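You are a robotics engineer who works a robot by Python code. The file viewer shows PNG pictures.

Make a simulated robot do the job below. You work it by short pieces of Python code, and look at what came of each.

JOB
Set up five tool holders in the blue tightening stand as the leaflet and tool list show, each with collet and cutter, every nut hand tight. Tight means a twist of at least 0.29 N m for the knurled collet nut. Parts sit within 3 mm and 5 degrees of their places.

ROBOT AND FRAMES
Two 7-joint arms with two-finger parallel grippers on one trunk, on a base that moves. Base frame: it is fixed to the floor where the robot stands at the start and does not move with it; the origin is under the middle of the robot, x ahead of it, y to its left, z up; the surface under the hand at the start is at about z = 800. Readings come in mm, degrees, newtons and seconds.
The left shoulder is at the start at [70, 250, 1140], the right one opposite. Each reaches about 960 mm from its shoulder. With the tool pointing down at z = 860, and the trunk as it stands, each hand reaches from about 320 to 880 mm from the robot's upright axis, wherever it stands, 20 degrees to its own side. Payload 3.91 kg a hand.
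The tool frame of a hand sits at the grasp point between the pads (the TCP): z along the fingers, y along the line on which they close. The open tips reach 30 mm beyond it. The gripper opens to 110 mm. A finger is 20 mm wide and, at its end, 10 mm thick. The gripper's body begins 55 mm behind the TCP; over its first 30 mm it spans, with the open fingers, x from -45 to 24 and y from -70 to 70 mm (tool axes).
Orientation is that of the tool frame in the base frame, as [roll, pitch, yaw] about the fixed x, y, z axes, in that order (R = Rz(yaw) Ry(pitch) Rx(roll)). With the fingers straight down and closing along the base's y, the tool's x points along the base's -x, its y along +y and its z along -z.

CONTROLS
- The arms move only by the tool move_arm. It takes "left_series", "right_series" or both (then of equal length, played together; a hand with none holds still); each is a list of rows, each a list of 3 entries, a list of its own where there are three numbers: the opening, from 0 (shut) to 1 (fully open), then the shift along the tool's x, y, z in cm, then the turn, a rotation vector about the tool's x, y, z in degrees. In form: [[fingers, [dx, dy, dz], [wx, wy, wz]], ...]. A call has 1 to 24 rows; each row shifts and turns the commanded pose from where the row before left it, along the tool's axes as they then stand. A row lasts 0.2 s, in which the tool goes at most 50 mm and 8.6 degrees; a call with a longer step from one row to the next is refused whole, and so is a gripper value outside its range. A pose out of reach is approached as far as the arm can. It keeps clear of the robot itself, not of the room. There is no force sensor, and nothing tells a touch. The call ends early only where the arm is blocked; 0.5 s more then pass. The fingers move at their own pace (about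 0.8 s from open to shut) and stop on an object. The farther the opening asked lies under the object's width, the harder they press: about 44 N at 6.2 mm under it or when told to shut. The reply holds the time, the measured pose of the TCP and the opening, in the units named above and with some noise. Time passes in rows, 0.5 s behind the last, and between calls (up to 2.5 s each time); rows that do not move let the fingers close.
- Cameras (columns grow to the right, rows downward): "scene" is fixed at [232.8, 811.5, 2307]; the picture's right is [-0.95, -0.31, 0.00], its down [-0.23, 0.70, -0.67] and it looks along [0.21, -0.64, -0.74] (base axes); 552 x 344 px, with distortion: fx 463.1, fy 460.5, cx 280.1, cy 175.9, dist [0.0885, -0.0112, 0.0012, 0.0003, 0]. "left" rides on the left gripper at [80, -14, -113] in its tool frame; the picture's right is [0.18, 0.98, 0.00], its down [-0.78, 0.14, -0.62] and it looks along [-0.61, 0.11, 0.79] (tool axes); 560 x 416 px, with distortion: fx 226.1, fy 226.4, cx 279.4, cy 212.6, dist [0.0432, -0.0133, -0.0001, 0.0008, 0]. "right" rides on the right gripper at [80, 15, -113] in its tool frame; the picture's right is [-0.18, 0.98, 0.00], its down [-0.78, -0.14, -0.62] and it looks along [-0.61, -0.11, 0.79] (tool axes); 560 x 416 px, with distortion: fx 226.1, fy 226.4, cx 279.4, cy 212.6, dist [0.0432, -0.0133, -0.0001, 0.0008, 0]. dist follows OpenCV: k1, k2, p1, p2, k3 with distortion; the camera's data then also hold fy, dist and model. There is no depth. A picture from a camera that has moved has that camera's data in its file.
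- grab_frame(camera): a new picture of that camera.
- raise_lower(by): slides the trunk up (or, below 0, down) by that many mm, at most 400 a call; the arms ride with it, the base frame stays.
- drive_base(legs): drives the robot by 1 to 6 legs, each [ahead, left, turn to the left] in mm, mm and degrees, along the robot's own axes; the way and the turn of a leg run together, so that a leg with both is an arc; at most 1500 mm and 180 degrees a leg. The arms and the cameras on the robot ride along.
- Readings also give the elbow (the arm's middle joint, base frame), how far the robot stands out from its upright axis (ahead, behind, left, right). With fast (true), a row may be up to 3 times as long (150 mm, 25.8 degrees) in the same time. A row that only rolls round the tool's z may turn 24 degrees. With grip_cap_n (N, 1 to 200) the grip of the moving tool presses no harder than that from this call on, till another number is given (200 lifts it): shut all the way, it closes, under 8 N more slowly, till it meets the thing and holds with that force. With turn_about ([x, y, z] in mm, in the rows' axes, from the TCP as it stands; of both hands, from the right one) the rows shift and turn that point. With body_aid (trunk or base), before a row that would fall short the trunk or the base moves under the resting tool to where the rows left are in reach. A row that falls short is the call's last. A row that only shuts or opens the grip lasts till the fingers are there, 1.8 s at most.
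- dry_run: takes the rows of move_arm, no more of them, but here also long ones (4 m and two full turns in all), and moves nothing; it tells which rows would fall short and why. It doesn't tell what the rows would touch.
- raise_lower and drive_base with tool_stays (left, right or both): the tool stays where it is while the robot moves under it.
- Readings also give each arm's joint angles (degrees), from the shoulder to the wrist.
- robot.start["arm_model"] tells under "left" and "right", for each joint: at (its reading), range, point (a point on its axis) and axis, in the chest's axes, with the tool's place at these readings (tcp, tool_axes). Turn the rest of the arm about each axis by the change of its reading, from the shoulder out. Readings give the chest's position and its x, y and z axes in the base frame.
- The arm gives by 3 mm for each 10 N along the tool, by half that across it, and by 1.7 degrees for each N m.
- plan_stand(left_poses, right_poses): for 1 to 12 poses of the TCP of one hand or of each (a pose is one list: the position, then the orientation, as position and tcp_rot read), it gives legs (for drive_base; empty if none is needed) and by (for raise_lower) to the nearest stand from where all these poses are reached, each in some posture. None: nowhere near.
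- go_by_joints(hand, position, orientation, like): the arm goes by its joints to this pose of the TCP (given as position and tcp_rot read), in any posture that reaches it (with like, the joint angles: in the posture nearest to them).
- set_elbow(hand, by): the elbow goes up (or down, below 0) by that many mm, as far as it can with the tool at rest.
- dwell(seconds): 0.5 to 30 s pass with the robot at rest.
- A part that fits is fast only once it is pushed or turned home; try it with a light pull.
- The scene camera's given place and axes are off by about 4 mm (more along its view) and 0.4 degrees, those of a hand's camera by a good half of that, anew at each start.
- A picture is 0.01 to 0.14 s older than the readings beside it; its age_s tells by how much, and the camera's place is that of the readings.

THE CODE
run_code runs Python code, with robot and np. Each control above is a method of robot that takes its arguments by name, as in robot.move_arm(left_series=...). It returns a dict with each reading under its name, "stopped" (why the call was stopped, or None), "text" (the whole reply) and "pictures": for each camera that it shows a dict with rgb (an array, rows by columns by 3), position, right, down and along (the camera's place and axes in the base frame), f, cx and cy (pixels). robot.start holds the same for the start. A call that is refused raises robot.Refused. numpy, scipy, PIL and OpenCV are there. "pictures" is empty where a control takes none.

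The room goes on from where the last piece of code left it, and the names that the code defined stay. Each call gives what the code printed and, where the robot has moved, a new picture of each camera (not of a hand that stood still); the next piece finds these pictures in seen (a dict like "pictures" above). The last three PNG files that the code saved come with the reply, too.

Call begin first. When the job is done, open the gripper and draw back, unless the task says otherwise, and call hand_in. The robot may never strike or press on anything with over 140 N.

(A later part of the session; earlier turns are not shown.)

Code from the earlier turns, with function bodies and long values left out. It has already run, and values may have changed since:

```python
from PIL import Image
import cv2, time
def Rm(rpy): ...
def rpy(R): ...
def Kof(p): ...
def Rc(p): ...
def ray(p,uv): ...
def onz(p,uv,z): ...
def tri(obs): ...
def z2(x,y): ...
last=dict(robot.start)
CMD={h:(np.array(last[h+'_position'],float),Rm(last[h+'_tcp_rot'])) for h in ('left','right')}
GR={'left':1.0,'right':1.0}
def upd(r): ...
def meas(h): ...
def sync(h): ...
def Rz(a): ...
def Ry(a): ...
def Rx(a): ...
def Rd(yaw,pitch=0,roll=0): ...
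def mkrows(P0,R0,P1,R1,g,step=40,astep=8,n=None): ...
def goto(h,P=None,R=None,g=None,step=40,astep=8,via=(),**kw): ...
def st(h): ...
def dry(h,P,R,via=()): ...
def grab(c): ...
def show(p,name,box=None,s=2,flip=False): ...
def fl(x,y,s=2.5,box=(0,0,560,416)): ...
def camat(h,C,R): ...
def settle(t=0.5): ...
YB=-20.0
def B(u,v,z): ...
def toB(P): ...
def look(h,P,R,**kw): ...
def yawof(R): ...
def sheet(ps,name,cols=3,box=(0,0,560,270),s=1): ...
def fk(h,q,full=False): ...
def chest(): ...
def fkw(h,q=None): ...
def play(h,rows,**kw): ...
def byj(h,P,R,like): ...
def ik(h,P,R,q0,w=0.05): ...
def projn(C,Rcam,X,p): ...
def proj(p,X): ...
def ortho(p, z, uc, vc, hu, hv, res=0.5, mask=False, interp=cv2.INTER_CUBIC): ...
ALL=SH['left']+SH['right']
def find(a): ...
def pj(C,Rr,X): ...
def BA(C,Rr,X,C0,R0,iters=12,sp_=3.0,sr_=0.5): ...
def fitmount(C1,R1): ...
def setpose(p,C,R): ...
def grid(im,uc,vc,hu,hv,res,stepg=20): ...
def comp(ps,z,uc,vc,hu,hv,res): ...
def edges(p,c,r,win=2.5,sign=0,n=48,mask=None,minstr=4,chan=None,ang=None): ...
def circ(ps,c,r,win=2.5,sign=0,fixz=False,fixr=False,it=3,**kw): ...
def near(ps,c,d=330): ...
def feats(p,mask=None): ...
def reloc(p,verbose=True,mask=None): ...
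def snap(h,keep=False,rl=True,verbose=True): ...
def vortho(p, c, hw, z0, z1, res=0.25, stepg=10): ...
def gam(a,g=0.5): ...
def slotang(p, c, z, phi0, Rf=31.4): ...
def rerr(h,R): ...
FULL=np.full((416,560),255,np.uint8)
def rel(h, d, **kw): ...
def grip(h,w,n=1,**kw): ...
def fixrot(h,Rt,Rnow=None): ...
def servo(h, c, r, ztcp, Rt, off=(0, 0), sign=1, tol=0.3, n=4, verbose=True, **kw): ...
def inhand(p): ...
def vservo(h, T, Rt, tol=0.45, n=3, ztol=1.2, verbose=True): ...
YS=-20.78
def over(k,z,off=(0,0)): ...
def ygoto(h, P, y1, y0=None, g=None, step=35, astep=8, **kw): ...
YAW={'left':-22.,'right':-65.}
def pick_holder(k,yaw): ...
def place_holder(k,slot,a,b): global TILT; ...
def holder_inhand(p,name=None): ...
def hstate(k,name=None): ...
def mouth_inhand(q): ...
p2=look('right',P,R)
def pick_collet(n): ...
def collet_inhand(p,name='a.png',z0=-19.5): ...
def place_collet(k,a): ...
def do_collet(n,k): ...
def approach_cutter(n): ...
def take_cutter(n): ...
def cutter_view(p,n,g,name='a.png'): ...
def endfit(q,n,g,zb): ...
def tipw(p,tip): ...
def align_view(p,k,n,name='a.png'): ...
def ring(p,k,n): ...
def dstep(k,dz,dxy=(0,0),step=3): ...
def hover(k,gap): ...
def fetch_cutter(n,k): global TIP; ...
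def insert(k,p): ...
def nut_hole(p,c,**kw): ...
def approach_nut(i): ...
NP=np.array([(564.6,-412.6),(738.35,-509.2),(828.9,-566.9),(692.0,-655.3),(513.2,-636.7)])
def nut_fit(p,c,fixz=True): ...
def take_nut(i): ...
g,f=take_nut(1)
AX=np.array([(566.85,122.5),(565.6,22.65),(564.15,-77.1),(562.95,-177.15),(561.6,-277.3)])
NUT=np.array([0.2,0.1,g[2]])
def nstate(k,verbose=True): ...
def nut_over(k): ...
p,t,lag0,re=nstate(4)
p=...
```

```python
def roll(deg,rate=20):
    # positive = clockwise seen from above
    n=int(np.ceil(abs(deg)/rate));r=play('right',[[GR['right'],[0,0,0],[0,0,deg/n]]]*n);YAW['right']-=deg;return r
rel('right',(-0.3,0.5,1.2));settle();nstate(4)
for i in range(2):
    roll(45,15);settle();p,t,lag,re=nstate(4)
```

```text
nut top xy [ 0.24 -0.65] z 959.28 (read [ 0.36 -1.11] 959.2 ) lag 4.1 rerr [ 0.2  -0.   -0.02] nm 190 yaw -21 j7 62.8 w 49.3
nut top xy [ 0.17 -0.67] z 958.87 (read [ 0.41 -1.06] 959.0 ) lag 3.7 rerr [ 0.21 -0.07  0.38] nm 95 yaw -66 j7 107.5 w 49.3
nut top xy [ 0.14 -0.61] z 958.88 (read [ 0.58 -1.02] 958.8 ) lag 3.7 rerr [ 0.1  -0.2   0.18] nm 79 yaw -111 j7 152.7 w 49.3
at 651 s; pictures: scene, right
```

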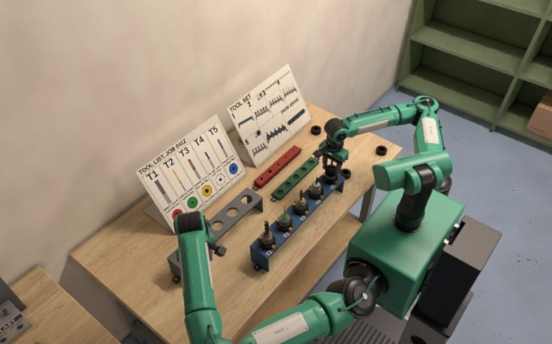

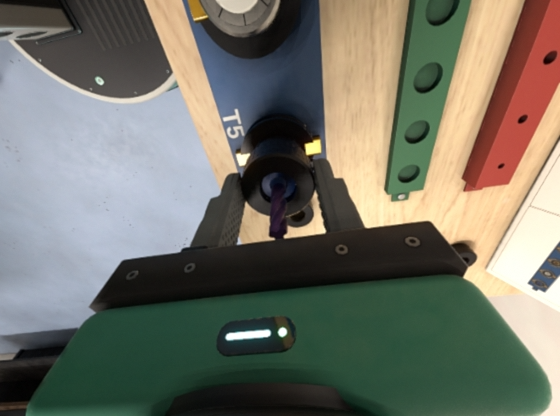

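```python
def regrip(k,zn,back,cap=20):
    # unload, open, wind back, centre, close
    grip('right',66);settle()
    roll(-back,23);settle()
    T=np.r_[AX[k],zn+16.5]
    for i in range(3):
        p=snap('right',verbose=False);w=0.75 if p['nm']>40 else 0.4
        e=T-(w*toB(p['Pv'])+(1-w)*toB(p['P']))
        if np.hypot(*e[:2])<0.7 and abs(e[2])<1: break
        rel('right',e*0.8);settle()
    print('regrip err',e,'nm',p['nm'])
    NUT[:]=[0,0.1,zn-(T-e)[2]]
    grip('right',0,grip_cap_n=cap);settle()
rel('right',(0,0,2.7))
regrip(4,958.8,305)
p,t,lag,re=nstate(4);rel('right',(0,0,-1.5))
for i in range(5):
    roll(61,16);p,t,lag,re=nstate(4)
    if re[2]>1.2: break
```

```text
regrip err [-0.17  0.26 -0.55] nm 142
nut top xy [ 0.12 -0.85] z 958.19 (read [ 0.69 -0.12] 959.0 ) lag 1.0 rerr [-0.06  0.08  0.28] nm 141 yaw 194 j7 -152.3 w 49.4
nut top xy [-0.09 -0.76] z 957.75 (read [0.51 0.24] 958.7 ) lag 2.1 rerr [ 0.22 -0.   -0.02] nm 184 yaw 133 j7 -91.0 w 49.4
nut top xy [ 0.05 -0.35] z 957.5 (read [0.73 0.55] 958.1 ) lag 1.7 rerr [ 0.01 -0.2  -0.02] nm 70 yaw 72 j7 -29.8 w 49.4
nut top xy [ 0.35 -0.33] z 957.19 (read [0.76 0.42] 957.8 ) lag 1.4 rerr [ 0.02 -0.22 -0.12] nm 179 yaw 11 j7 31.2 w 49.4
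nut top xy [ 0.26 -0.65] z 956.49 (read [ 0.3  -0.21] 956.8 ) lag 0.5 rerr [-0.05 -0.09 -0.32] nm 97 yaw -50 j7 92.3 w 49.4
nut top xy [ 0.21 -0.6 ] z 956.9 (read [ 0.16 -0.26] 956.4 ) lag 0.5 rerr [-0.1   0.1  -0.32] nm 80 yaw -111 j7 153.3 w 49.4
at 667 s; pictures: scene
```

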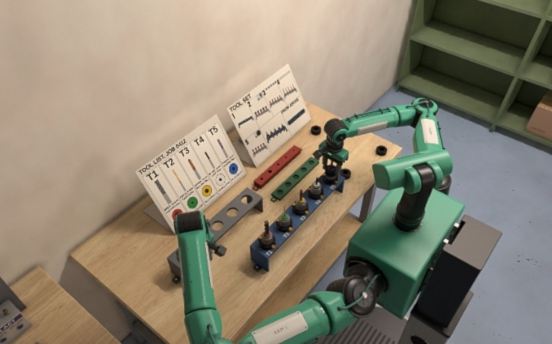

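```python
regrip(4,956.7,305)
p,t,lag,re=nstate(4);rel('right',(0,0,-1.5))
for i in range(6):
    roll(305/6,17);p,t,lag,re=nstate(4)
    if re[2]>1.0: break
```

```text
regrip err [0.02 0.46 0.11] nm 136
nut top xy [-0.14 -0.6 ] z 956.97 (read [-0.08 -0.78] 956.2 ) lag 0.7 rerr [ 0.14 -0.03  0.28] nm 147 yaw 194 j7 -152.3 w 49.9
nut top xy [-0.09 -0.69] z 956.34 (read [-0.11 -0.68] 956.0 ) lag 1.8 rerr [ 0.1  -0.03  0.11] nm 146 yaw 143 j7 -101.2 w 49.9
nut top xy [-0.14 -0.71] z 955.8 (read [-0.2  -0.52] 955.8 ) lag 1.4 rerr [ 0.13 -0.05  0.45] nm 111 yaw 93 j7 -50.7 w 49.9
nut top xy [-0.03 -0.45] z 955.98 (read [ 0.33 -0.38] 954.9 ) lag 1.0 rerr [ 0.04 -0.14  0.28] nm 90 yaw 42 j7 0.2 w 49.9
nut top xy [ 0.2  -0.34] z 955.7 (read [ 0.47 -0.43] 954.7 ) lag 0.8 rerr [-0.12  0.08  0.11] nm 207 yaw -9 j7 51.0 w 49.9
nut top xy [ 0.05 -0.57] z 955.01 (read [ 0.57 -0.56] 954.5 ) lag 0.4 rerr [-0.15  0.13  0.15] nm 88 yaw -60 j7 101.7 w 49.9
nut top xy [ 0.1  -0.43] z 955.13 (read [-0.07 -0.8 ] 955.0 ) lag 0.7 rerr [0.1  0.2  0.28] nm 80 yaw -111 j7 152.4 w 49.9
at 682 s; pictures: scene
```

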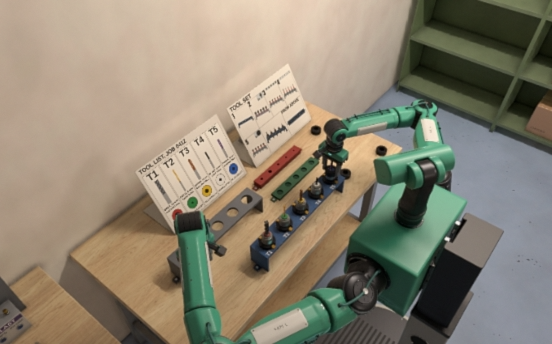

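```python
regrip(4,955.0,305)
p,t,lag,re=nstate(4);rel('right',(0,0,-1.2))
for i in range(10):
    roll(30.5,16);p,t,lag,re=nstate(4)
    if re[2]>1.0: break
show(p,'a.png',box=(200,110,360,240),s=5)
```

```text
regrip err [ 0.21  0.21 -0.16] nm 137
nut top xy [-0.03 -0.38] z 955.2 (read [-0.29 -0.1 ] 954.9 ) lag 1.1 rerr [0.11 0.2  0.18] nm 146 yaw 194 j7 -152.5 w 49.5
nut top xy [-0.24 -0.37] z 954.76 (read [-0.39  0.07] 954.7 ) lag 2.0 rerr [ 0.21 -0.19  0.68] nm 78 yaw 164 j7 -122.4 w 49.5
nut top xy [-0.37 -0.28] z 954.49 (read [-0.36  0.22] 954.6 ) lag 1.8 rerr [0.13 0.04 0.18] nm 192 yaw 133 j7 -91.6 w 49.5
nut top xy [-0.26 -0.13] z 954.34 (read [-0.39  0.28] 954.5 ) lag 1.7 rerr [0.22 0.02 0.38] nm 120 yaw 103 j7 -61.3 w 49.5
nut top xy [-0.02 -0.33] z 954.59 (read [ 0.47 -0.25] 954.1 ) lag 1.6 rerr [ 0.1  -0.1   0.28] nm 84 yaw 72 j7 -30.4 w 49.5
nut top xy [0.38 0.26] z 954.12 (read [ 0.64 -0.29] 954.0 ) lag 1.3 rerr [-0.01 -0.22  0.38] nm 96 yaw 42 j7 -0.2 w 49.5
nut top xy [ 0.47 -0.02] z 954.13 (read [ 0.84 -0.36] 953.8 ) lag 1.2 rerr [-0.15 -0.33  0.28] nm 157 yaw 11 j7 30.5 w 49.5
nut top xy [ 0.51 -0.1 ] z 953.82 (read [ 0.85 -0.48] 953.7 ) lag 1.0 rerr [-0.19 -0.4   0.38] nm 174 yaw -19 j7 60.9 w 49.5
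nut top xy [ 0.43 -0.26] z 953.57 (read [-0.06 -0.05] 952.7 ) lag 0.4 rerr [-0.1  -0.17  0.28] nm 96 yaw -50 j7 91.6 w 49.5
nut top xy [ 0.42 -0.39] z 953.33 (read [-0.14 -0.27] 952.6 ) lag 0.2 rerr [0.04 0.14 0.28] nm 75 yaw -80 j7 122.0 w 49.5
nut top xy [ 0.09 -0.59] z 953.08 (read [-0.22 -0.24] 952.4 ) lag -0.0 rerr [ 0.1  -0.    0.38] nm 75 yaw -111 j7 152.2 w 49.5
at 699 s; pictures: scene, a.png
```

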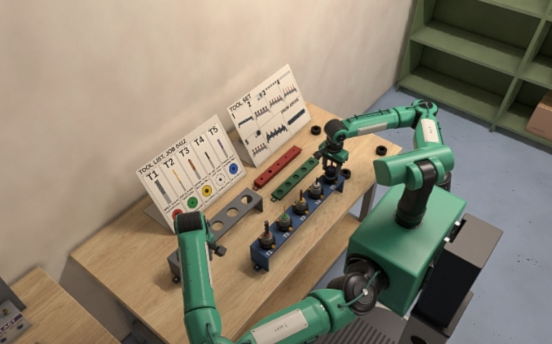

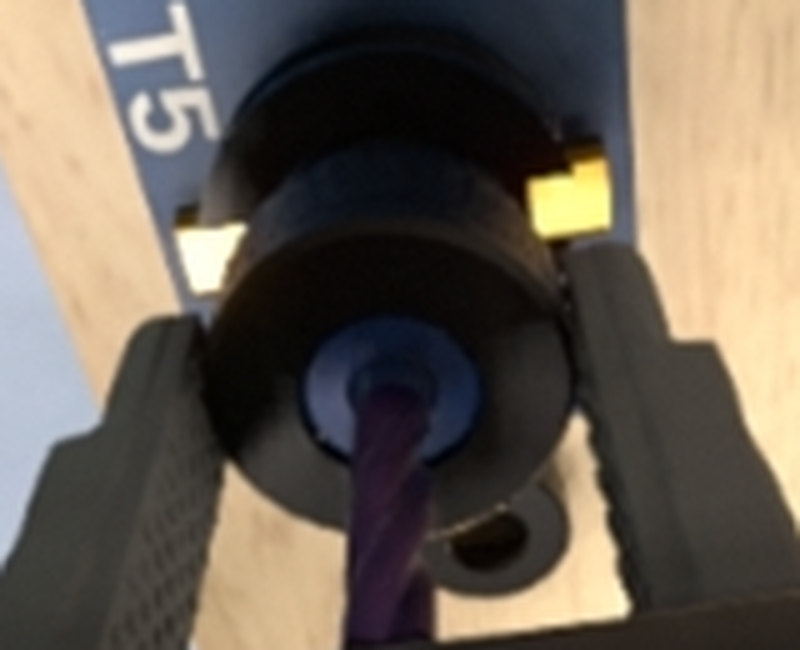

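```python
grip('right',66);settle();roll(-90,23);settle()
def nut_height(k,name='a.png'):
    p=snap('right',verbose=False);out=[]
    for z in (953,955,957):
        f=nut_fit(p,np.r_[AX[k],z]);out.append([None if x is None else (x[:2]-AX[k]).round(2).tolist()+[int(x[6])] for x in f])
    for o,z in zip(out,(953,955,957)): print(z,o)
    Image.fromarray(grid(gam(ortho(p,954,*AX[k],35,35,0.08)),*AX[k],35,35,0.08,5)).save(name)
    return p
p=nut_height(4)
```

```text
953 [[1.43, -0.59, 25], [2.15, -0.48, 26], [-0.11, 0.22, 24]]
955 [[-0.25, -0.3, 24], [1.19, -0.24, 26], [-0.82, 0.76, 23]]
957 [[-1.91, -0.03, 24], [0.15, -0.09, 26], [-1.53, 1.23, 22]]
at 702 s; pictures: scene, right, a.png
```

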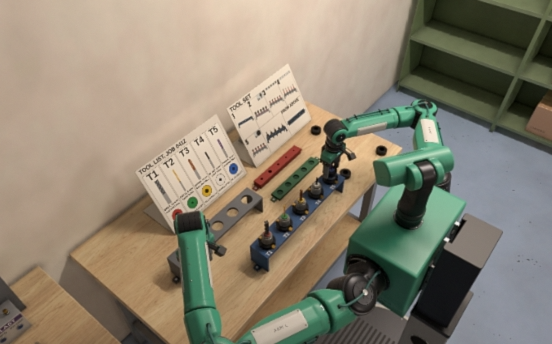

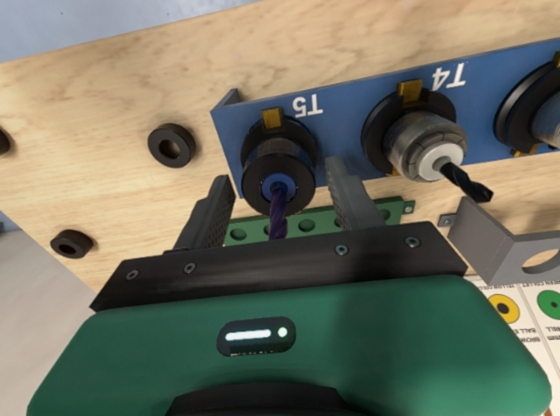

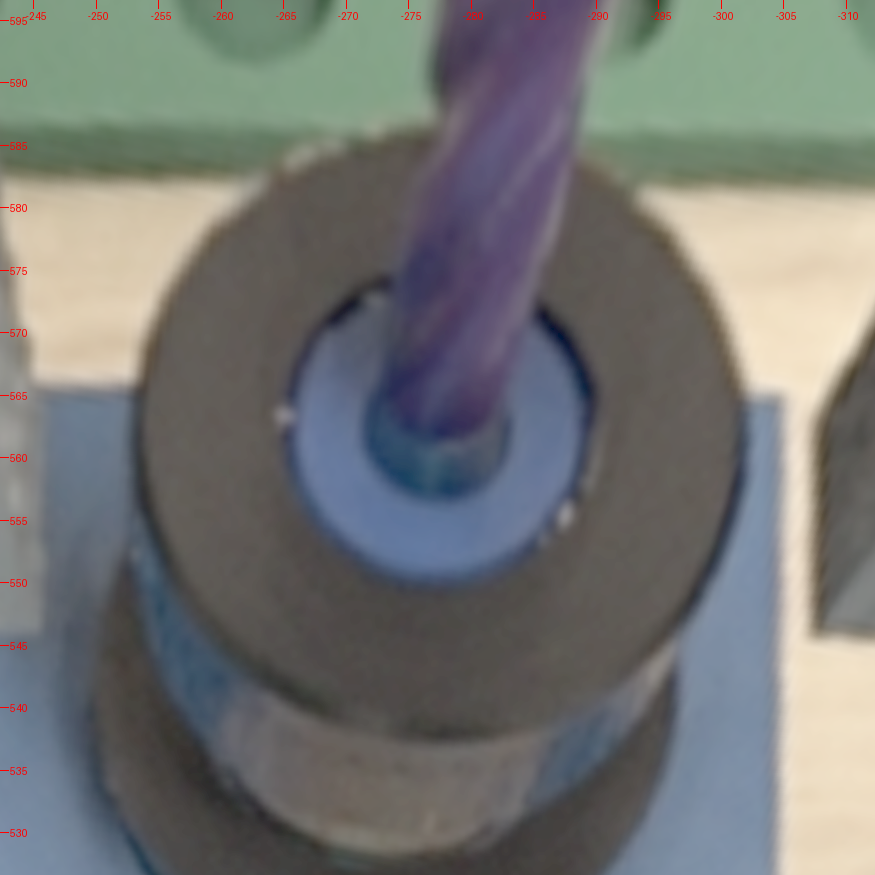

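```python
def stroke(k,zn,back,total=305,n=10,pre=0.6,cap=20,thr=1.0):
    regrip(k,zn,back,cap)
    p,t,lag,re0=nstate(k,False);rel('right',(0,0,-pre));L=[]
    for i in range(n):
        roll(total/n,16);re=toB(rerr('right',CMD['right'][1]));L.append(re[2])
        if re[2]>thr: break
    print('twist lag',np.array(L),'start',re0[2].round(2));nstate(k)
    return re[2]>thr
tight=stroke(4,954.9,215)
if not tight: tight=stroke(4,953.7,305)
print(tight)
```

```text
regrip err [-0.98  0.75 -0.48] nm 139
twist lag [0.28 0.38 0.18 0.58 0.18 0.38 0.08 0.48 0.18 0.08] start 0.18
nut top xy [ 0.1  -0.34] z 953.56 (read [-0.4  -0.37] 954.2 ) lag 1.2 rerr [0.2  0.1  0.08] nm 84 yaw -111 j7 152.4 w 49.4
regrip err [-0.07 -0.02  0.36] nm 138
twist lag [0.38 0.38 0.28 0.28 0.98 1.68] start 0.08
nut top xy [0.25 0.07] z 952.88 (read [-0.91 -0.17] 953.8 ) lag 1.6 rerr [-0.   -0.    1.68] nm 169 yaw 11 j7 29.0 w 48.9
True
at 732 s; pictures: scene, right
```

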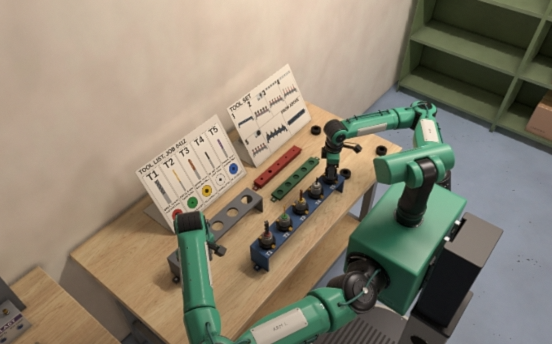

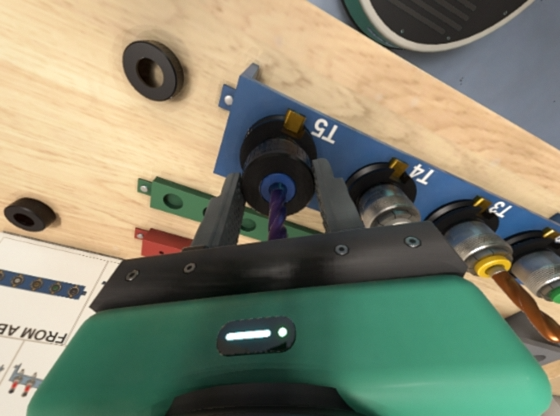

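```python
def tw(): return toB(rerr('right',CMD['right'][1]))[2]
roll(-1.3);print(tw());grip('right',66);settle();print('open',tw())
roll(-15);roll(5);settle();print('free',tw())
grip('right',0,grip_cap_n=20);settle();print('closed',tw())
L=[]
for i in range(5):
    roll(1.2);L.append(tw())
print(np.array(L))
```

```text
0.28000000000007547
open 0.2799999289226175
free 0.3799999035377315
closed 0.3805223447681283
[1.28 0.78 0.98 0.98 0.68]
at 740 s; pictures: scene, right
```

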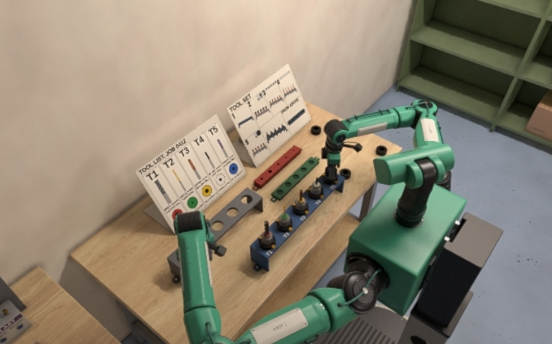

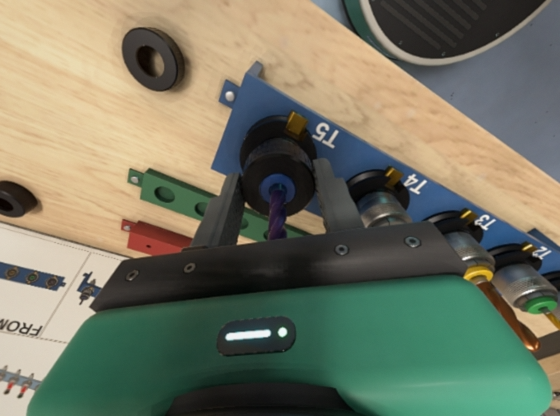

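```python
L=[];PS=[snap('right',verbose=False)]
for i in range(5):
    roll(6);a_=tw();settle();L.append((a_,tw(),last['right_grip_width']));PS.append(snap('right',verbose=False))
print(np.array(L))
def unwrap(p,k,a0,a1,z0=929,z1=954,res=0.1):
    th=np.radians(np.arange(a0,a1,0.15));zs=np.arange(z1,z0,-res*2)
    T_,Z=np.meshgrid(th,zs);X=np.stack([AX[k][0]+25*np.cos(T_),AX[k][1]+25*np.sin(T_),Z],-1)@Rz(YB).T
    uv=proj(p,X).astype(np.float32);return cv2.remap(p['rgb'],uv[...,0],uv[...,1],cv2.INTER_CUBIC)
Image.fromarray(np.vstack([gam(unwrap(p,4,130,270)) for p in PS])).save('a.png')
```

```text
[[ 1.28  1.18 48.7 ]
 [ 1.28  0.98 49.5 ]
 [ 1.18  0.88 49.8 ]
 [ 1.08  0.98 49.4 ]
 [ 1.38  1.28 48.8 ]]
at 746 s; pictures: scene, right, a.png
```

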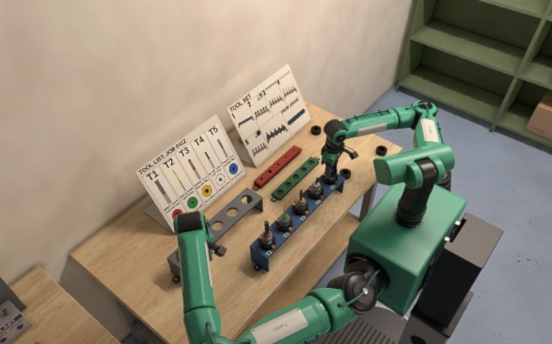

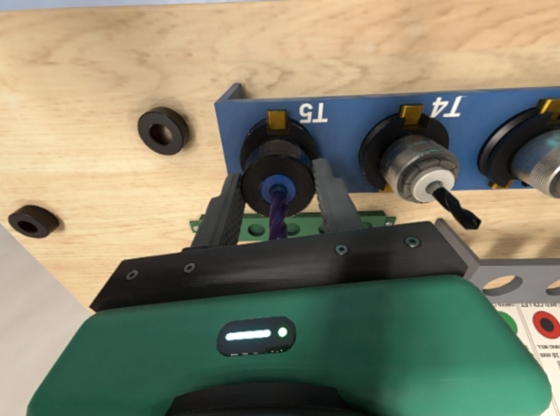

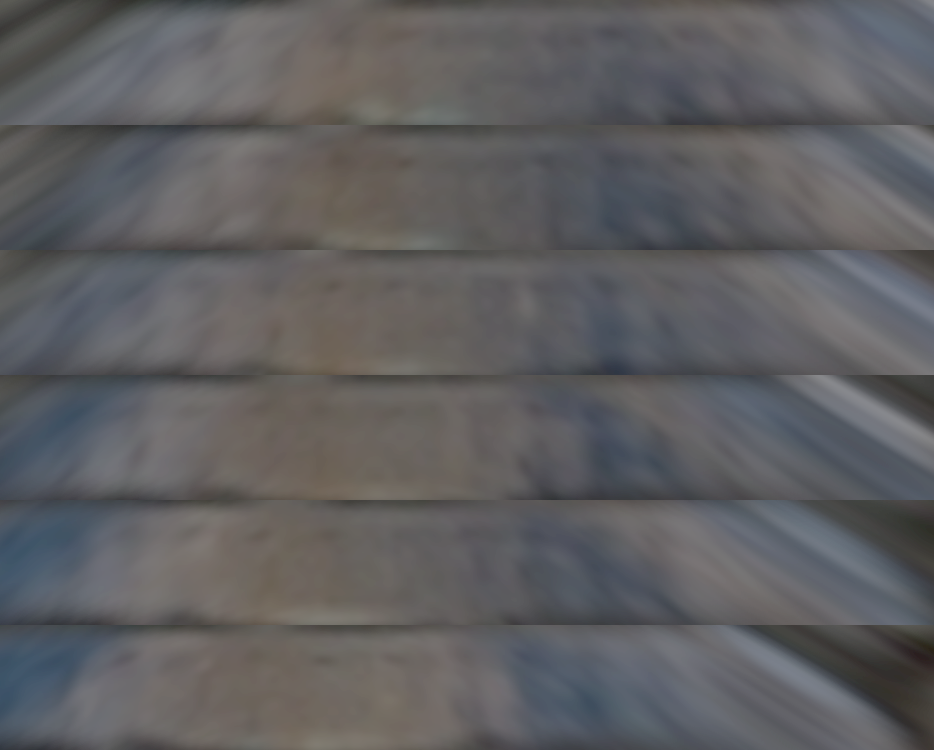

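```python
roll(-0.9);grip('right',66);roll(-25);settle();f0=tw()
grip('right',0,grip_cap_n=30);settle()
L=[]
for i in range(4):
    roll(8);L.append((tw(),last['right_grip_width']))
print(f0,np.array(L))
roll(-(tw()-0.28));grip('right',66);settle();roll(YAW['right']-YS);settle();print(YAW)
p=nut_height(4)
```

```text
0.37999990353775426 [[ 1.68 49.  ]
 [ 1.68 48.7 ]
 [ 1.88 48.7 ]
 [ 1.38 49.4 ]]
{'left': -20, 'right': np.float64(-20.78)}
953 [[-0.23, -0.02, 26], [1.03, -0.13, 26], [-0.38, 0.42, 24]]
955 [[-1.99, 0.23, 26], [0.04, 0.11, 26], [-1.03, 0.63, 24]]
957 [[-0.63, -2.28, 16], [-0.97, 0.29, 26], [-1.66, 0.84, 24]]
at 755 s; pictures: scene, right, a.png
```

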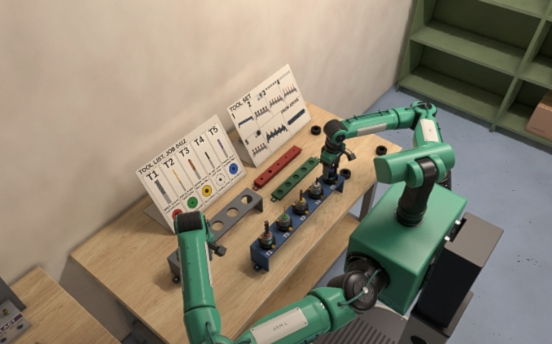

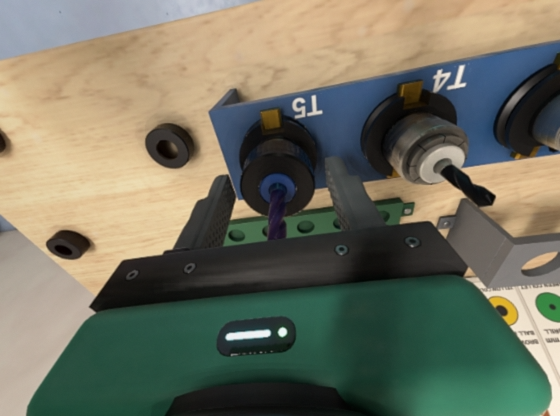

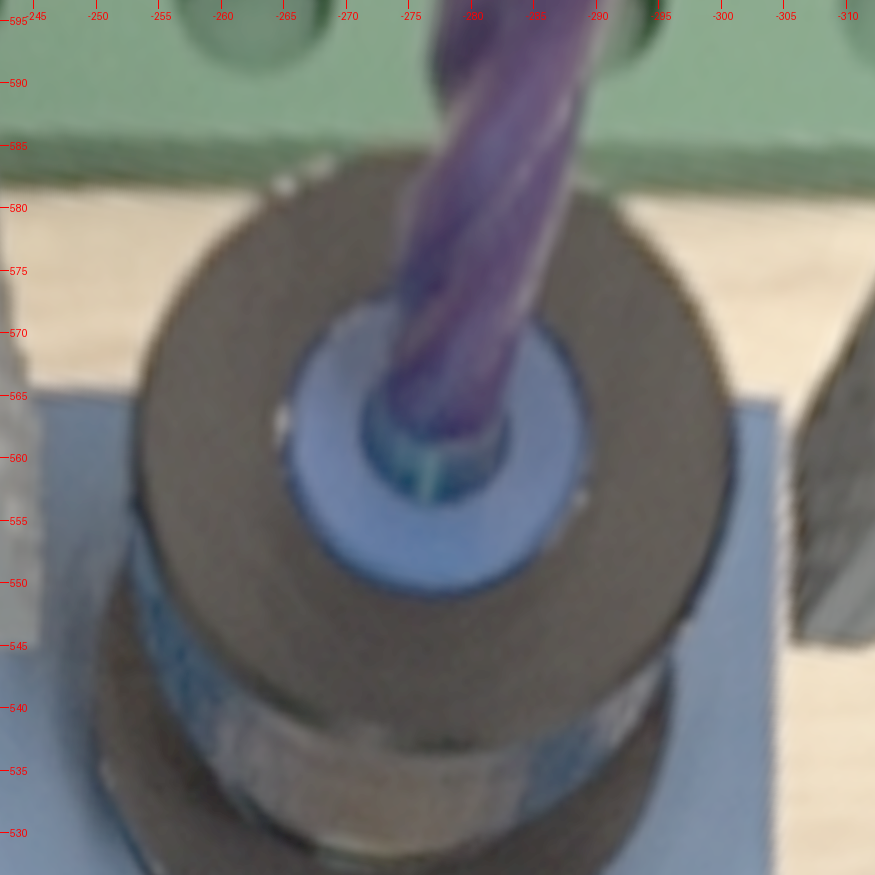

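```python
rel('right',(0,0,110),step=25)
for i in (0,2,3,4): dry('right',B(*NP[i],836),Rd(YS),via=[(B(*NP[i],1075),Rd(YS))])
def approach_nut(i,yaw):
    Rt=Rd(yaw);P=toB(CMD['right'][0]);assert P[2]>1060
    ygoto('right',B(*NP[i],1075 if i==0 else 1040),yaw,g=72/110) if P[1]<-350 else (goto('right',B(P[0]+40,-400,1080),g=72/110),ygoto('right',B(*NP[i],1040),yaw))
    goto('right',B(*NP[i],865),Rt,step=30);settle()
    return vservo('right',np.r_[NP[i],865],Rt,tol=1.5,ztol=2.5,n=1)
def take_nut(i,yaw,zt=838):
    Rt=Rd(yaw);T=np.r_[NP[i],zt]
    p=snap('right',verbose=False);e=T-toB(p['Pv']);rel('right',e,step=10);settle()
    p=vservo('right',T,Rt,tol=0.7,ztol=0.9,n=3)
    grip('right',0,grip_cap_n=30);settle();print('w',last['right_grip_width']);assert 47<last['right_grip_width']<52
    p=snap('right');g=np.r_[NP[i],821.4]-toB(p['Pv']);print('nut top rel TCP',g)
    rel('right',(0,0,60),step=15);settle()
    p=snap('right',rl=False);q=inhand(p);f=nut_fit(q,np.r_[0,0.1,g[2]]);print('in hand',[None if x is None else x[[0,1,4,6]] for x in f])
    u=np.median([f[0][0]+0.35,f[1][0],f[2][0]-0.35]);assert abs(u)<2
    NUT[:]=[u,0.1,g[2]];print('NUT',NUT)
    if yaw!=YS: rel('right',(0,0,190));ygoto('right',CMD['right'][0],YS)
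def set_nut(k):
    p=nut_over(k);p,t,lag0,re=nstate(k)
    rel('right',(-t[0]*.7,-t[1]*.7,963-t[2]),step=2);settle();p,t,lag,re=nstate(k)
    if lag-lag0>2: print('early contact');return False
    rel('right',(-t[0]*.7,-t[1]*.7,959.2-t[2]-2.5),step=1.5);settle();p,t,lag,re=nstate(k)
    return abs(t[2]-959.2)<1.2
approach_nut(3,YS);take_nut(3,YS)
ok=set_nut(3);print(ok)
```

```text
every row is in reach
every row is in reach
every row is in reach
every row is in reach
vservo e [-5.95 -3.54  2.13] re [-0.02 -0.33 -0.57] nm 29 read [-5.86 -3.37  2.2 ]
vservo e [ 1.27  1.12 -0.23] re [-0.02  0.34 -0.17] nm 21 read [ 1.46 -0.38 -0.1 ]
vservo e [ 2.19 -0.59 -1.02] re [-0.01  0.31 -0.17] nm 19 read [ 2.51 -1.81 -1.4 ]
vservo e [0.33 0.38 0.4 ] re [-0.1   0.3  -0.18] nm 11 read [0.33 0.38 0.4 ]
w 49.4
  reloc n 17 d [ 0.85 -0.7   0.31] [-0.04 -0.09 -0.04] med 0.54
nut top rel TCP [ -0.9    0.93 -17.05]
in hand [array([-1.07,  0.08,  0.1 , 28.  ]), array([-0.83,  0.16,  0.07, 26.  ]), array([-0.44,  0.06,  0.01, 24.  ])]
NUT [ -0.79   0.1  -17.05]
vservo e [-1.68 -0.55 -1.38] re [ 0.28 -0.07 -0.5 ] nm 192 read [-1.88 -1.5  -1.6 ]
vservo e [ 0.48 -0.25  0.14] re [-0.38 -0.02  0.01] nm 195 read [ 1.41 -1.48  0.5 ]
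nut top xy [ 0.54 -0.28] z 993.2 (read [0.05 0.29] 993.4 ) lag 0.1 rerr [ 0.12 -0.11  0.5 ] nm 154 yaw -21 j7 76.9 w 49.4
vservo e [-0.6   0.62  0.42] re [ 0.03  0.2  -0.02] nm 118 read [-0.64  0.65  0.05]
vservo e [-0.2  -0.08 -0.44] re [ 0.01  0.24 -0.01] nm 119 read [-0.75  0.08 -0.35]
nut top xy [0.31 0.09] z 970.45 (read [ 0.81 -0.07] 970.4 ) lag 0.0 rerr [ 0.12 -0.11  0.5 ] nm 137 yaw -21 j7 76.9 w 49.4
nut top xy [-0.03  0.2 ] z 962.96 (read [0.02 1.24] 962.0 ) lag -0.5 rerr [ 0.12 -0.11  0.5 ] nm 112 yaw -21 j7 76.9 w 49.4
nut top xy [-0.22  0.22] z 959.11 (read [-0.16  0.6 ] 959.9 ) lag 2.8 rerr [ 0.02 -0.21  0.5 ] nm 101 yaw -21 j7 77.0 w 49.4
True
at 788 s; pictures: scene, right
```

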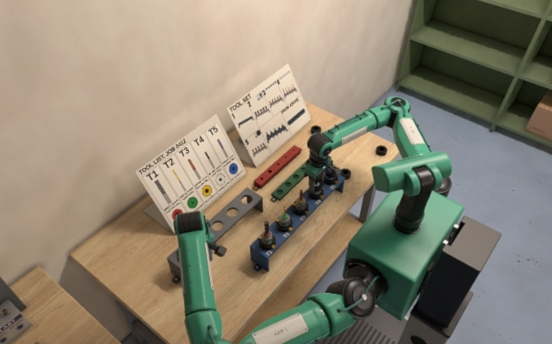

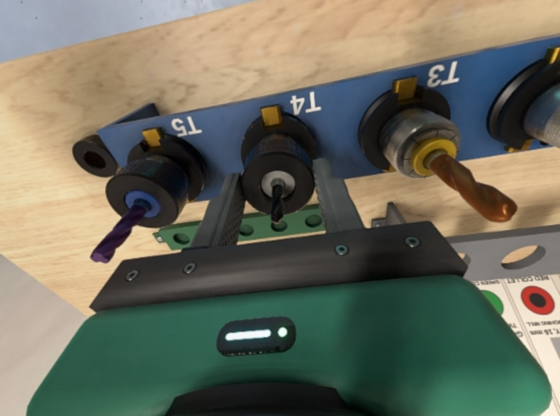

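```python
def j7(): return last['right_joint angles'][6]
def screw(k,dz=16.5):
    tot=150-j7();base=tw()
    roll(tot/2,15);a_=tw();roll(tot/2,15);print('first turn',round(tot),a_,tw());nstate(k)
    rel('right',(0,0,2.2))
    for s in range(7):
        zn=max(953,959.1-tot*1.5/360)
        regrip(k,zn+dz-16.5,j7()+152,20)
        b0=tw();rel('right',(0,0,-0.8));L=[];Wd=[]
        n=3 if tot+304<1350 else 10
        for i in range(n):
            roll(304/n,17);tot+=304/n;L.append(tw());Wd.append(last['right_grip_width'])
            if L[-1]-base>0.65: break
        print('stroke',s,'total',round(tot),'base',round(base,2),'b0',round(b0,2),'lag',np.array(L),'w',Wd)
        if L[-1]-base>0.65: return tot,base
        base=float(np.median(L+[b0]))
    return None,base
def snug(k,base):
    roll(-(tw()-base));grip('right',66);settle()
    back=YAW['right']-YS-40
    roll(back,23);settle()
    regrip(k,953+DZ-16.5,0.01,30);b0=tw();L=[]
    for i in range(5):
        roll(8);L.append((tw(),last['right_grip_width']))
    L=np.array(L);print('snug: free',round(b0,2),round(base,2),'lag',L[:,0],'w',L[:,1],'N m',((L[:,0]-max(b0,base))/1.7).round(2))
    roll(-(tw()-b0));grip('right',66);settle();roll(YAW['right']-YS);settle()
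    return nut_height(k)
DZ=16.5
tot,base=screw(3)
if tot and tot>1300: p=snug(3,base)
```

```text
first turn 73 0.7956702604777076 0.19464817099460177
nut top xy [0.12 0.67] z 959.64 (read [0.02 0.75] 959.6 ) lag 2.9 rerr [-0.22  0.2   0.19] nm 108 yaw -94 j7 150.1 w 49.4
regrip err [0.19 0.07 0.26] nm 118
stroke 0 total 377 base 0.5 b0 0.4 lag [0.53 0.16 0.5 ] w [49.0, 49.3, 49.3]
regrip err [-0.22  0.24 -0.1 ] nm 131
stroke 1 total 681 base 0.45 b0 0.5 lag [0.53 0.16 0.4 ] w [49.9, 49.9, 49.9]
regrip err [-0.1  -0.36  0.1 ] nm 130
stroke 2 total 985 base 0.45 b0 0.4 lag [0.23 0.26 0.2 ] w [49.7, 49.7, 49.7]
regrip err [-0.1  -0.23 -0.11] nm 130
stroke 3 total 1289 base 0.24 b0 0.1 lag [0.23 0.26 0.4 ] w [50.0, 50.0, 50.0]
regrip err [-0.1   0.13 -0.77] nm 97
stroke 4 total 1593 base 0.25 b0 0.1 lag [0.2 0.2 0.4 0.1 0.2 0.9 0.9 0.9 0.9 0.6] w [49.5, 49.5, 49.5, 49.5, 49.5, 49.5, 49.0, 49.0, 49.8, 49.1]
regrip err [-0.07  0.14 -0.9 ] nm 123
stroke 5 total 1684 base 0.4 b0 0.4 lag [0.5 0.5 1.1] w [49.6, 48.9, 49.6]
regrip err [0.59 0.09 0.41] nm 57
snug: free 0.49 0.4 lag [1.19 1.39 0.69 1.19 1.09] w [49.5 49.6 49.6 49.6 49.7] N m [0.41 0.53 0.12 0.41 0.35]
953 [[-0.28, -0.49, 22], [0.94, -0.49, 26], [-0.59, 0.28, 24]]
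955 [[-1.95, -0.2, 22], [-0.06, -0.26, 26], [-1.26, 0.55, 24]]
957 [[-2.67, -1.61, 20], [-1.07, -0.04, 26], [-2.16, -0.29, 24]]
at 883 s; pictures: scene, right, a.png
```

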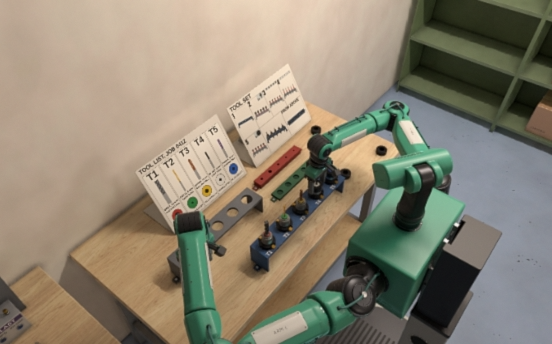

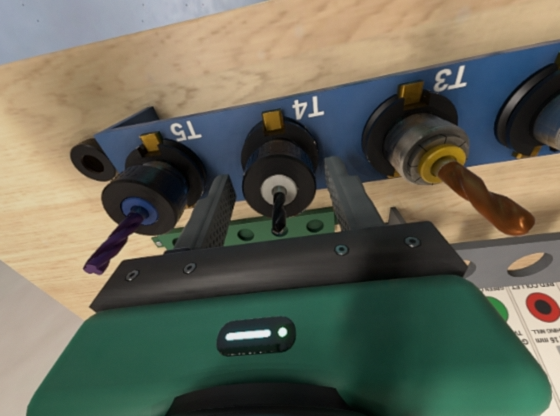

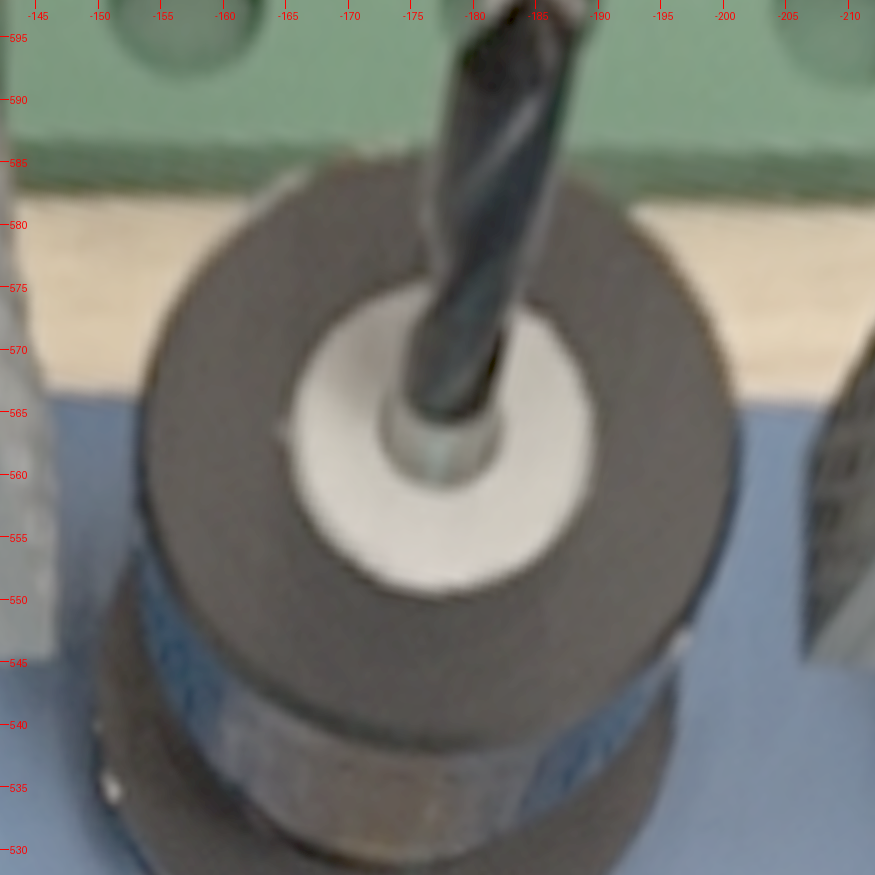

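```python
def snug2(k,n=12,stp=9,cap=30,y0=70):
    roll(YAW['right']-y0,23);settle()
    regrip(k,953+DZ-16.5,0.01,cap);b0=tw();L=[]
    for i in range(n):
        roll(stp);L.append((tw(),last['right_grip_width']))
    L=np.array(L);print('snug: free',round(b0,2),'lag',L[:,0],'\n w',L[:,1],'\n N m',((L[:,0]-b0)/1.7).round(2))
    roll(-(tw()-b0));grip('right',66);settle();roll(YAW['right']-YS);settle();print('free after',tw())
snug2(3)
```

```text
regrip err [0.13 0.27 0.18] nm 124
snug: free 0.2 lag [1.01 1.31 1.41 0.71 1.31 1.21 0.71 1.31 1.01 1.01 1.01 1.31] 
 w [49.4 49.1 49.5 49.7 49.4 49.4 49.4 49.5 49.5 49.6 49.6 48.9] 
 N m [0.47 0.65 0.71 0.29 0.65 0.59 0.29 0.65 0.47 0.47 0.47 0.65]
free after 0.09544428480909647
at 898 s; pictures: scene
```

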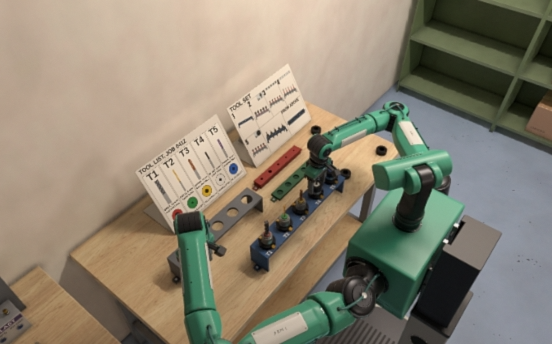

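```python
def screw(k):
    tot=150-j7();base=tw()
    roll(tot/2,15);a_=tw();roll(tot/2,15);print('first turn',round(tot),round(a_,2),round(tw(),2));nstate(k)
    rel('right',(0,0,2.2));FR=[]
    for s in range(7):
        zn=max(953,959.1-tot*1.5/360)
        regrip(k,zn+DZ-16.5,j7()+152,20)
        b0=tw();FR.append(b0);base=float(np.median(FR));rel('right',(0,0,-0.8));L=[];Wd=[];hit=0
        n=3 if tot+304<1350 else 10
        for i in range(n):
            roll(304/n,17);tot+=304/n;L.append(tw());Wd.append(last['right_grip_width'])
            hit+=L[-1]-base>0.5
            if hit>=2 or L[-1]-base>1.0: hit=2;break
        print('stroke',s,'total',round(tot),'base',round(base,2),'lag',np.array(L),'w',Wd)
        if hit>=2:
            roll(-(tw()-base));grip('right',66);settle();return tot
        if n==3: FR+=L
    return None
rel('right',(0,0,110),step=25)
approach_nut(2,YS);take_nut(2,YS)
ok=set_nut(2);print(ok)
```

```text
vservo e [-2.6  -0.93 -1.8 ] re [ 0.23  0.2  -0.24] nm 59 read [-2.45 -0.8  -0.8 ]
vservo e [0.39 0.45 0.67] re [ 0.26  0.17 -0.2 ] nm 54 read [-0.01  0.09  1.5 ]
vservo e [ 0.34 -2.65  0.54] re [ 0.41  0.1  -0.18] nm 40 read [ 0.25 -3.86  0.7 ]
vservo e [-0.01  0.23  0.38] re [-0.39 -0.03 -0.14] nm 51 read [-0.24 -0.74 -1.2 ]
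w 49.6
  reloc n 46 d [-0.23 -0.94 -1.09] [0.06 0.07 0.02] med 0.52
nut top rel TCP [  0.33   0.67 -17.1 ]
in hand [array([ 0.45, -0.05,  0.05, 28.  ]), array([ 0.38,  0.16,  0.13, 26.  ]), array([ 0.75,  0.03,  0.01, 24.  ])]
NUT [  0.4   0.1 -17.1]
vservo e [ 1.95 -2.15  1.94] re [-0.09 -0.   -0.18] nm 101 read [ 1.5  -2.81  2.7 ]
vservo e [ 0.08  0.2  -0.77] re [-0.08 -0.03 -0.19] nm 120 read [-0.72 -0.22 -0.7 ]
nut top xy [ 0.35 -0.93] z 993.12 (read [ 0.36 -0.18] 992.8 ) lag -1.9 rerr [ 0.2  -0.    0.18] nm 67 yaw -21 j7 86.6 w 49.6
vservo e [-0.25  1.14 -2.1 ] re [-0.07  0.01 -0.19] nm 58 read [ 0.28  1.11 -2.4 ]
vservo e [-0.34 -0.49  1.01] re [-0.11  0.02 -0.19] nm 56 read [-0.85 -1.33  2.9 ]
vservo e [ 0.39 -0.09 -0.22] re [-0.09 -0.   -0.19] nm 69 read [-0.07 -0.83  1.  ]
nut top xy [-0.43  0.12] z 970.27 (read [0.08 0.89] 969.0 ) lag -1.0 rerr [ 0.2  -0.    0.18] nm 69 yaw -21 j7 86.9 w 49.6
nut top xy [-0.5   0.35] z 963.0 (read [ 0.65 -0.39] 961.6 ) lag -1.1 rerr [ 0.2  -0.    0.18] nm 62 yaw -21 j7 86.9 w 49.6
nut top xy [-0.26 -0.  ] z 958.67 (read [-0.74  0.52] 958.3 ) lag 1.4 rerr [ 0.3  -0.    0.18] nm 68 yaw -21 j7 86.7 w 49.5
True
at 931 s; pictures: scene, right
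```

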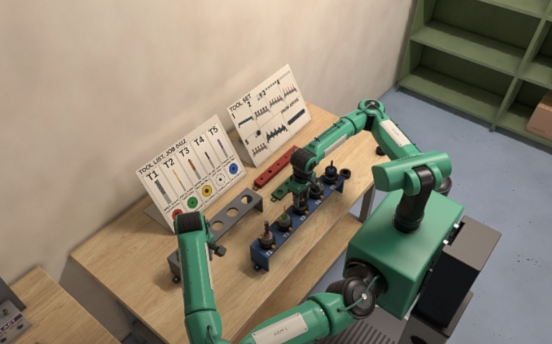

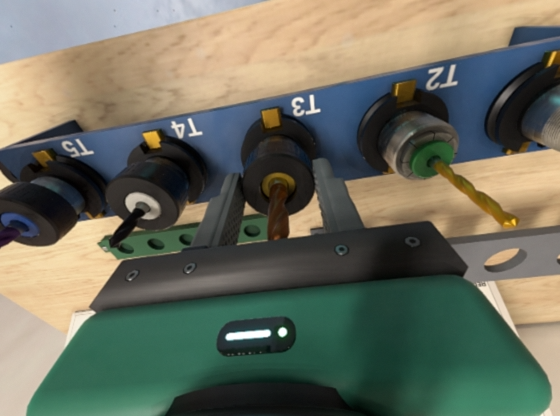

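```python
tot=screw(2);print(tot)
if tot and tot>1300: snug2(2);p=nut_height(2)
```

```text
first turn 63 0.53 0.68
nut top xy [-0.23  0.09] z 958.41 (read [-0.52  0.5 ] 957.9 ) lag 1.1 rerr [0.09 0.04 0.68] nm 106 yaw -84 j7 149.3 w 49.5
regrip err [-0.09  0.17 -0.01] nm 158
stroke 0 total 367 base 0.48 lag [0.41 0.65 0.18] w [49.5, 49.5, 49.7]
regrip err [ 0.05  0.79 -0.81] nm 152
stroke 1 total 671 base 0.41 lag [0.51 0.25 0.18] w [49.3, 49.3, 49.3]
regrip err [-0.37 -0.71  0.01] nm 152
stroke 2 total 975 base 0.25 lag [ 0.21  0.05 -0.02] w [49.6, 49.6, 49.6]
regrip err [ 0.3  -0.22  0.69] nm 166
stroke 3 total 1279 base 0.21 lag [ 0.11 -0.05 -0.02] w [49.6, 49.6, 49.6]
regrip err [-0.42  0.25 -0.91] nm 155
stroke 4 total 1523 base 0.18 lag [-0.02  0.28 -0.12 -0.02  0.08  0.58  0.98  0.88] w [49.7, 49.7, 49.7, 49.7, 49.7, 49.7, 48.8, 49.4]
1522.5000000000007
regrip err [-0.07  0.02 -1.09] nm 167
snug: free 0.29 lag [0.89 0.89 1.49 0.99 1.19 1.09 0.99 1.39 0.89 0.59 1.29 1.19] 
 w [49.4 49.4 49.9 49.8 49.9 49.4 49.2 49.  49.8 49.2 49.1 49.7] 
 N m [0.35 0.35 0.71 0.41 0.53 0.47 0.41 0.65 0.35 0.18 0.59 0.53]
free after 0.08008722584677488
953 [[0.07, 0.02, 26], [1.15, -0.33, 26], [-0.25, 0.17, 24]]
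955 [[-1.58, 0.26, 26], [0.16, -0.05, 26], [-0.96, 0.41, 23]]
957 [[-0.62, -2.74, 15], [-0.86, 0.22, 26], [-1.65, 0.73, 23]]
at 1024 s; pictures: scene, right, a.png
```

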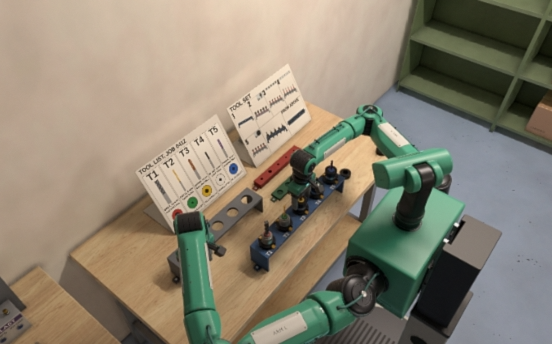

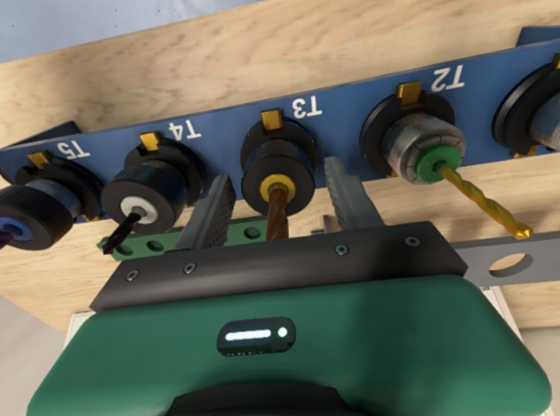

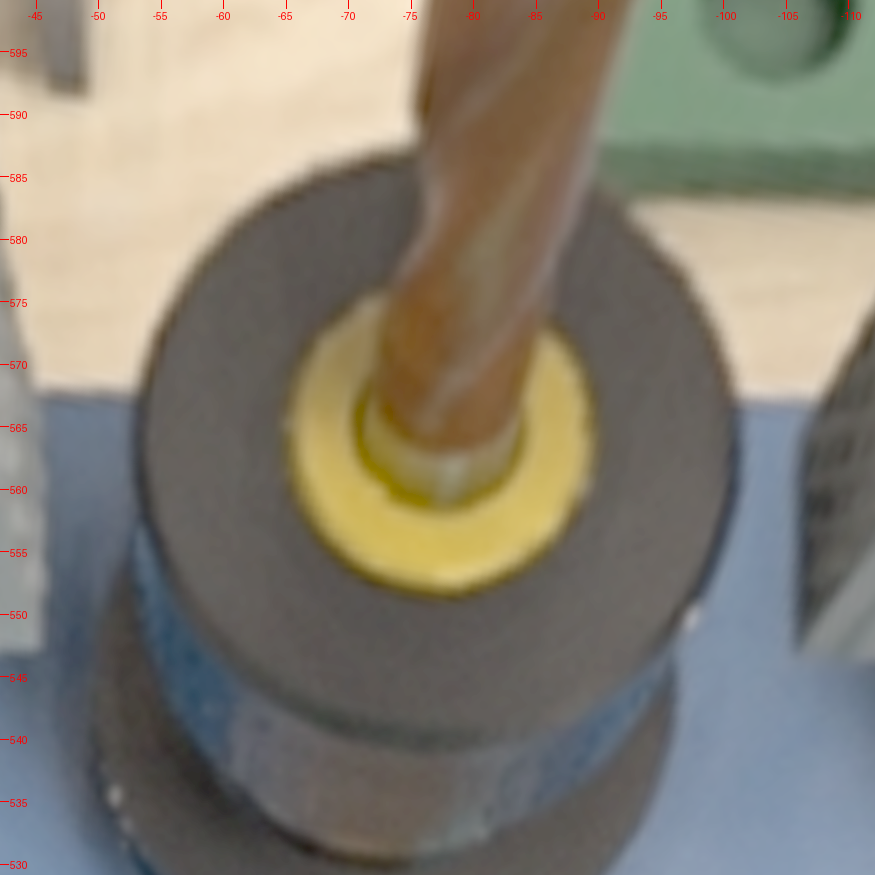

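```python
rel('right',(0,0,110),step=25)
approach_nut(4,YS);take_nut(4,YS)
ok=set_nut(1);print(ok)
```

```text
vservo e [-0.23 -0.75  1.15] re [ 0.22 -0.08 -0.02] nm 17 read [ 0.36 -1.6   1.4 ]
vservo e [-1.41 -0.25 -0.25] re [ 0.16 -0.08 -0.03] nm 17 read [-0.64 -0.05 -0.1 ]
vservo e [ 0.58  0.37 -0.56] re [ 0.13 -0.16 -0.11] nm 19 read [-0.58  0.4  -0.5 ]
w 49.6
  reloc n 22 d [-0.8   0.17 -0.02] [ 0.04  0.12 -0.12] med 0.53
nut top rel TCP [  0.76   0.42 -16.81]
in hand [array([ 0.82,  0.09,  0.1 , 28.  ]), array([ 0.87,  0.07,  0.1 , 26.  ]), array([ 1.3 ,  0.12,  0.  , 24.  ])]
NUT [  0.95   0.1  -16.81]
vservo e [ 3.23 -3.97  2.11] re [ 0.1  -0.05 -0.2 ] nm 156 read [ 3.92 -4.03  2.5 ]
vservo e [-0.54  0.38 -0.21] re [ 0.07 -0.07 -0.23] nm 156 read [-0.86  0.61  0.2 ]
nut top xy [-0.6  -0.25] z 993.35 (read [-1.11 -0.52] 993.3 ) lag -1.6 rerr [-0.1   0.    0.28] nm 105 yaw -21 j7 92.4 w 49.6
vservo e [-2.45  0.22 -0.49] re [ 0.12 -0.1  -0.19] nm 78 read [-3.65  0.98 -0.79]
vservo e [-0.57  0.23 -0.27] re [ 0.15 -0.07 -0.19] nm 72 read [-2.05  0.39  0.01]
vservo e [ 0.72 -0.31  0.01] re [ 0.13 -0.04 -0.22] nm 80 read [ 1.42 -1.54  0.71]
vservo e [-0.3   0.14  0.34] re [ 0.13 -0.08 -0.19] nm 83 read [-0.91 -0.68  1.11]
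nut top xy [ 0.25 -0.14] z 969.69 (read [0.92 0.65] 968.9 ) lag -1.5 rerr [-0.1   0.    0.28] nm 73 yaw -21 j7 92.4 w 49.6
nut top xy [-0.27 -0.33] z 962.45 (read [0.16 0.37] 962.6 ) lag -1.6 rerr [-0.1   0.    0.28] nm 70 yaw -21 j7 92.5 w 49.6
nut top xy [-0.11  0.06] z 959.01 (read [0.24 0.06] 958.7 ) lag 0.5 rerr [-0.2   0.1   0.28] nm 67 yaw -21 j7 92.4 w 49.6
True
at 1059 s; pictures: scene, right
```

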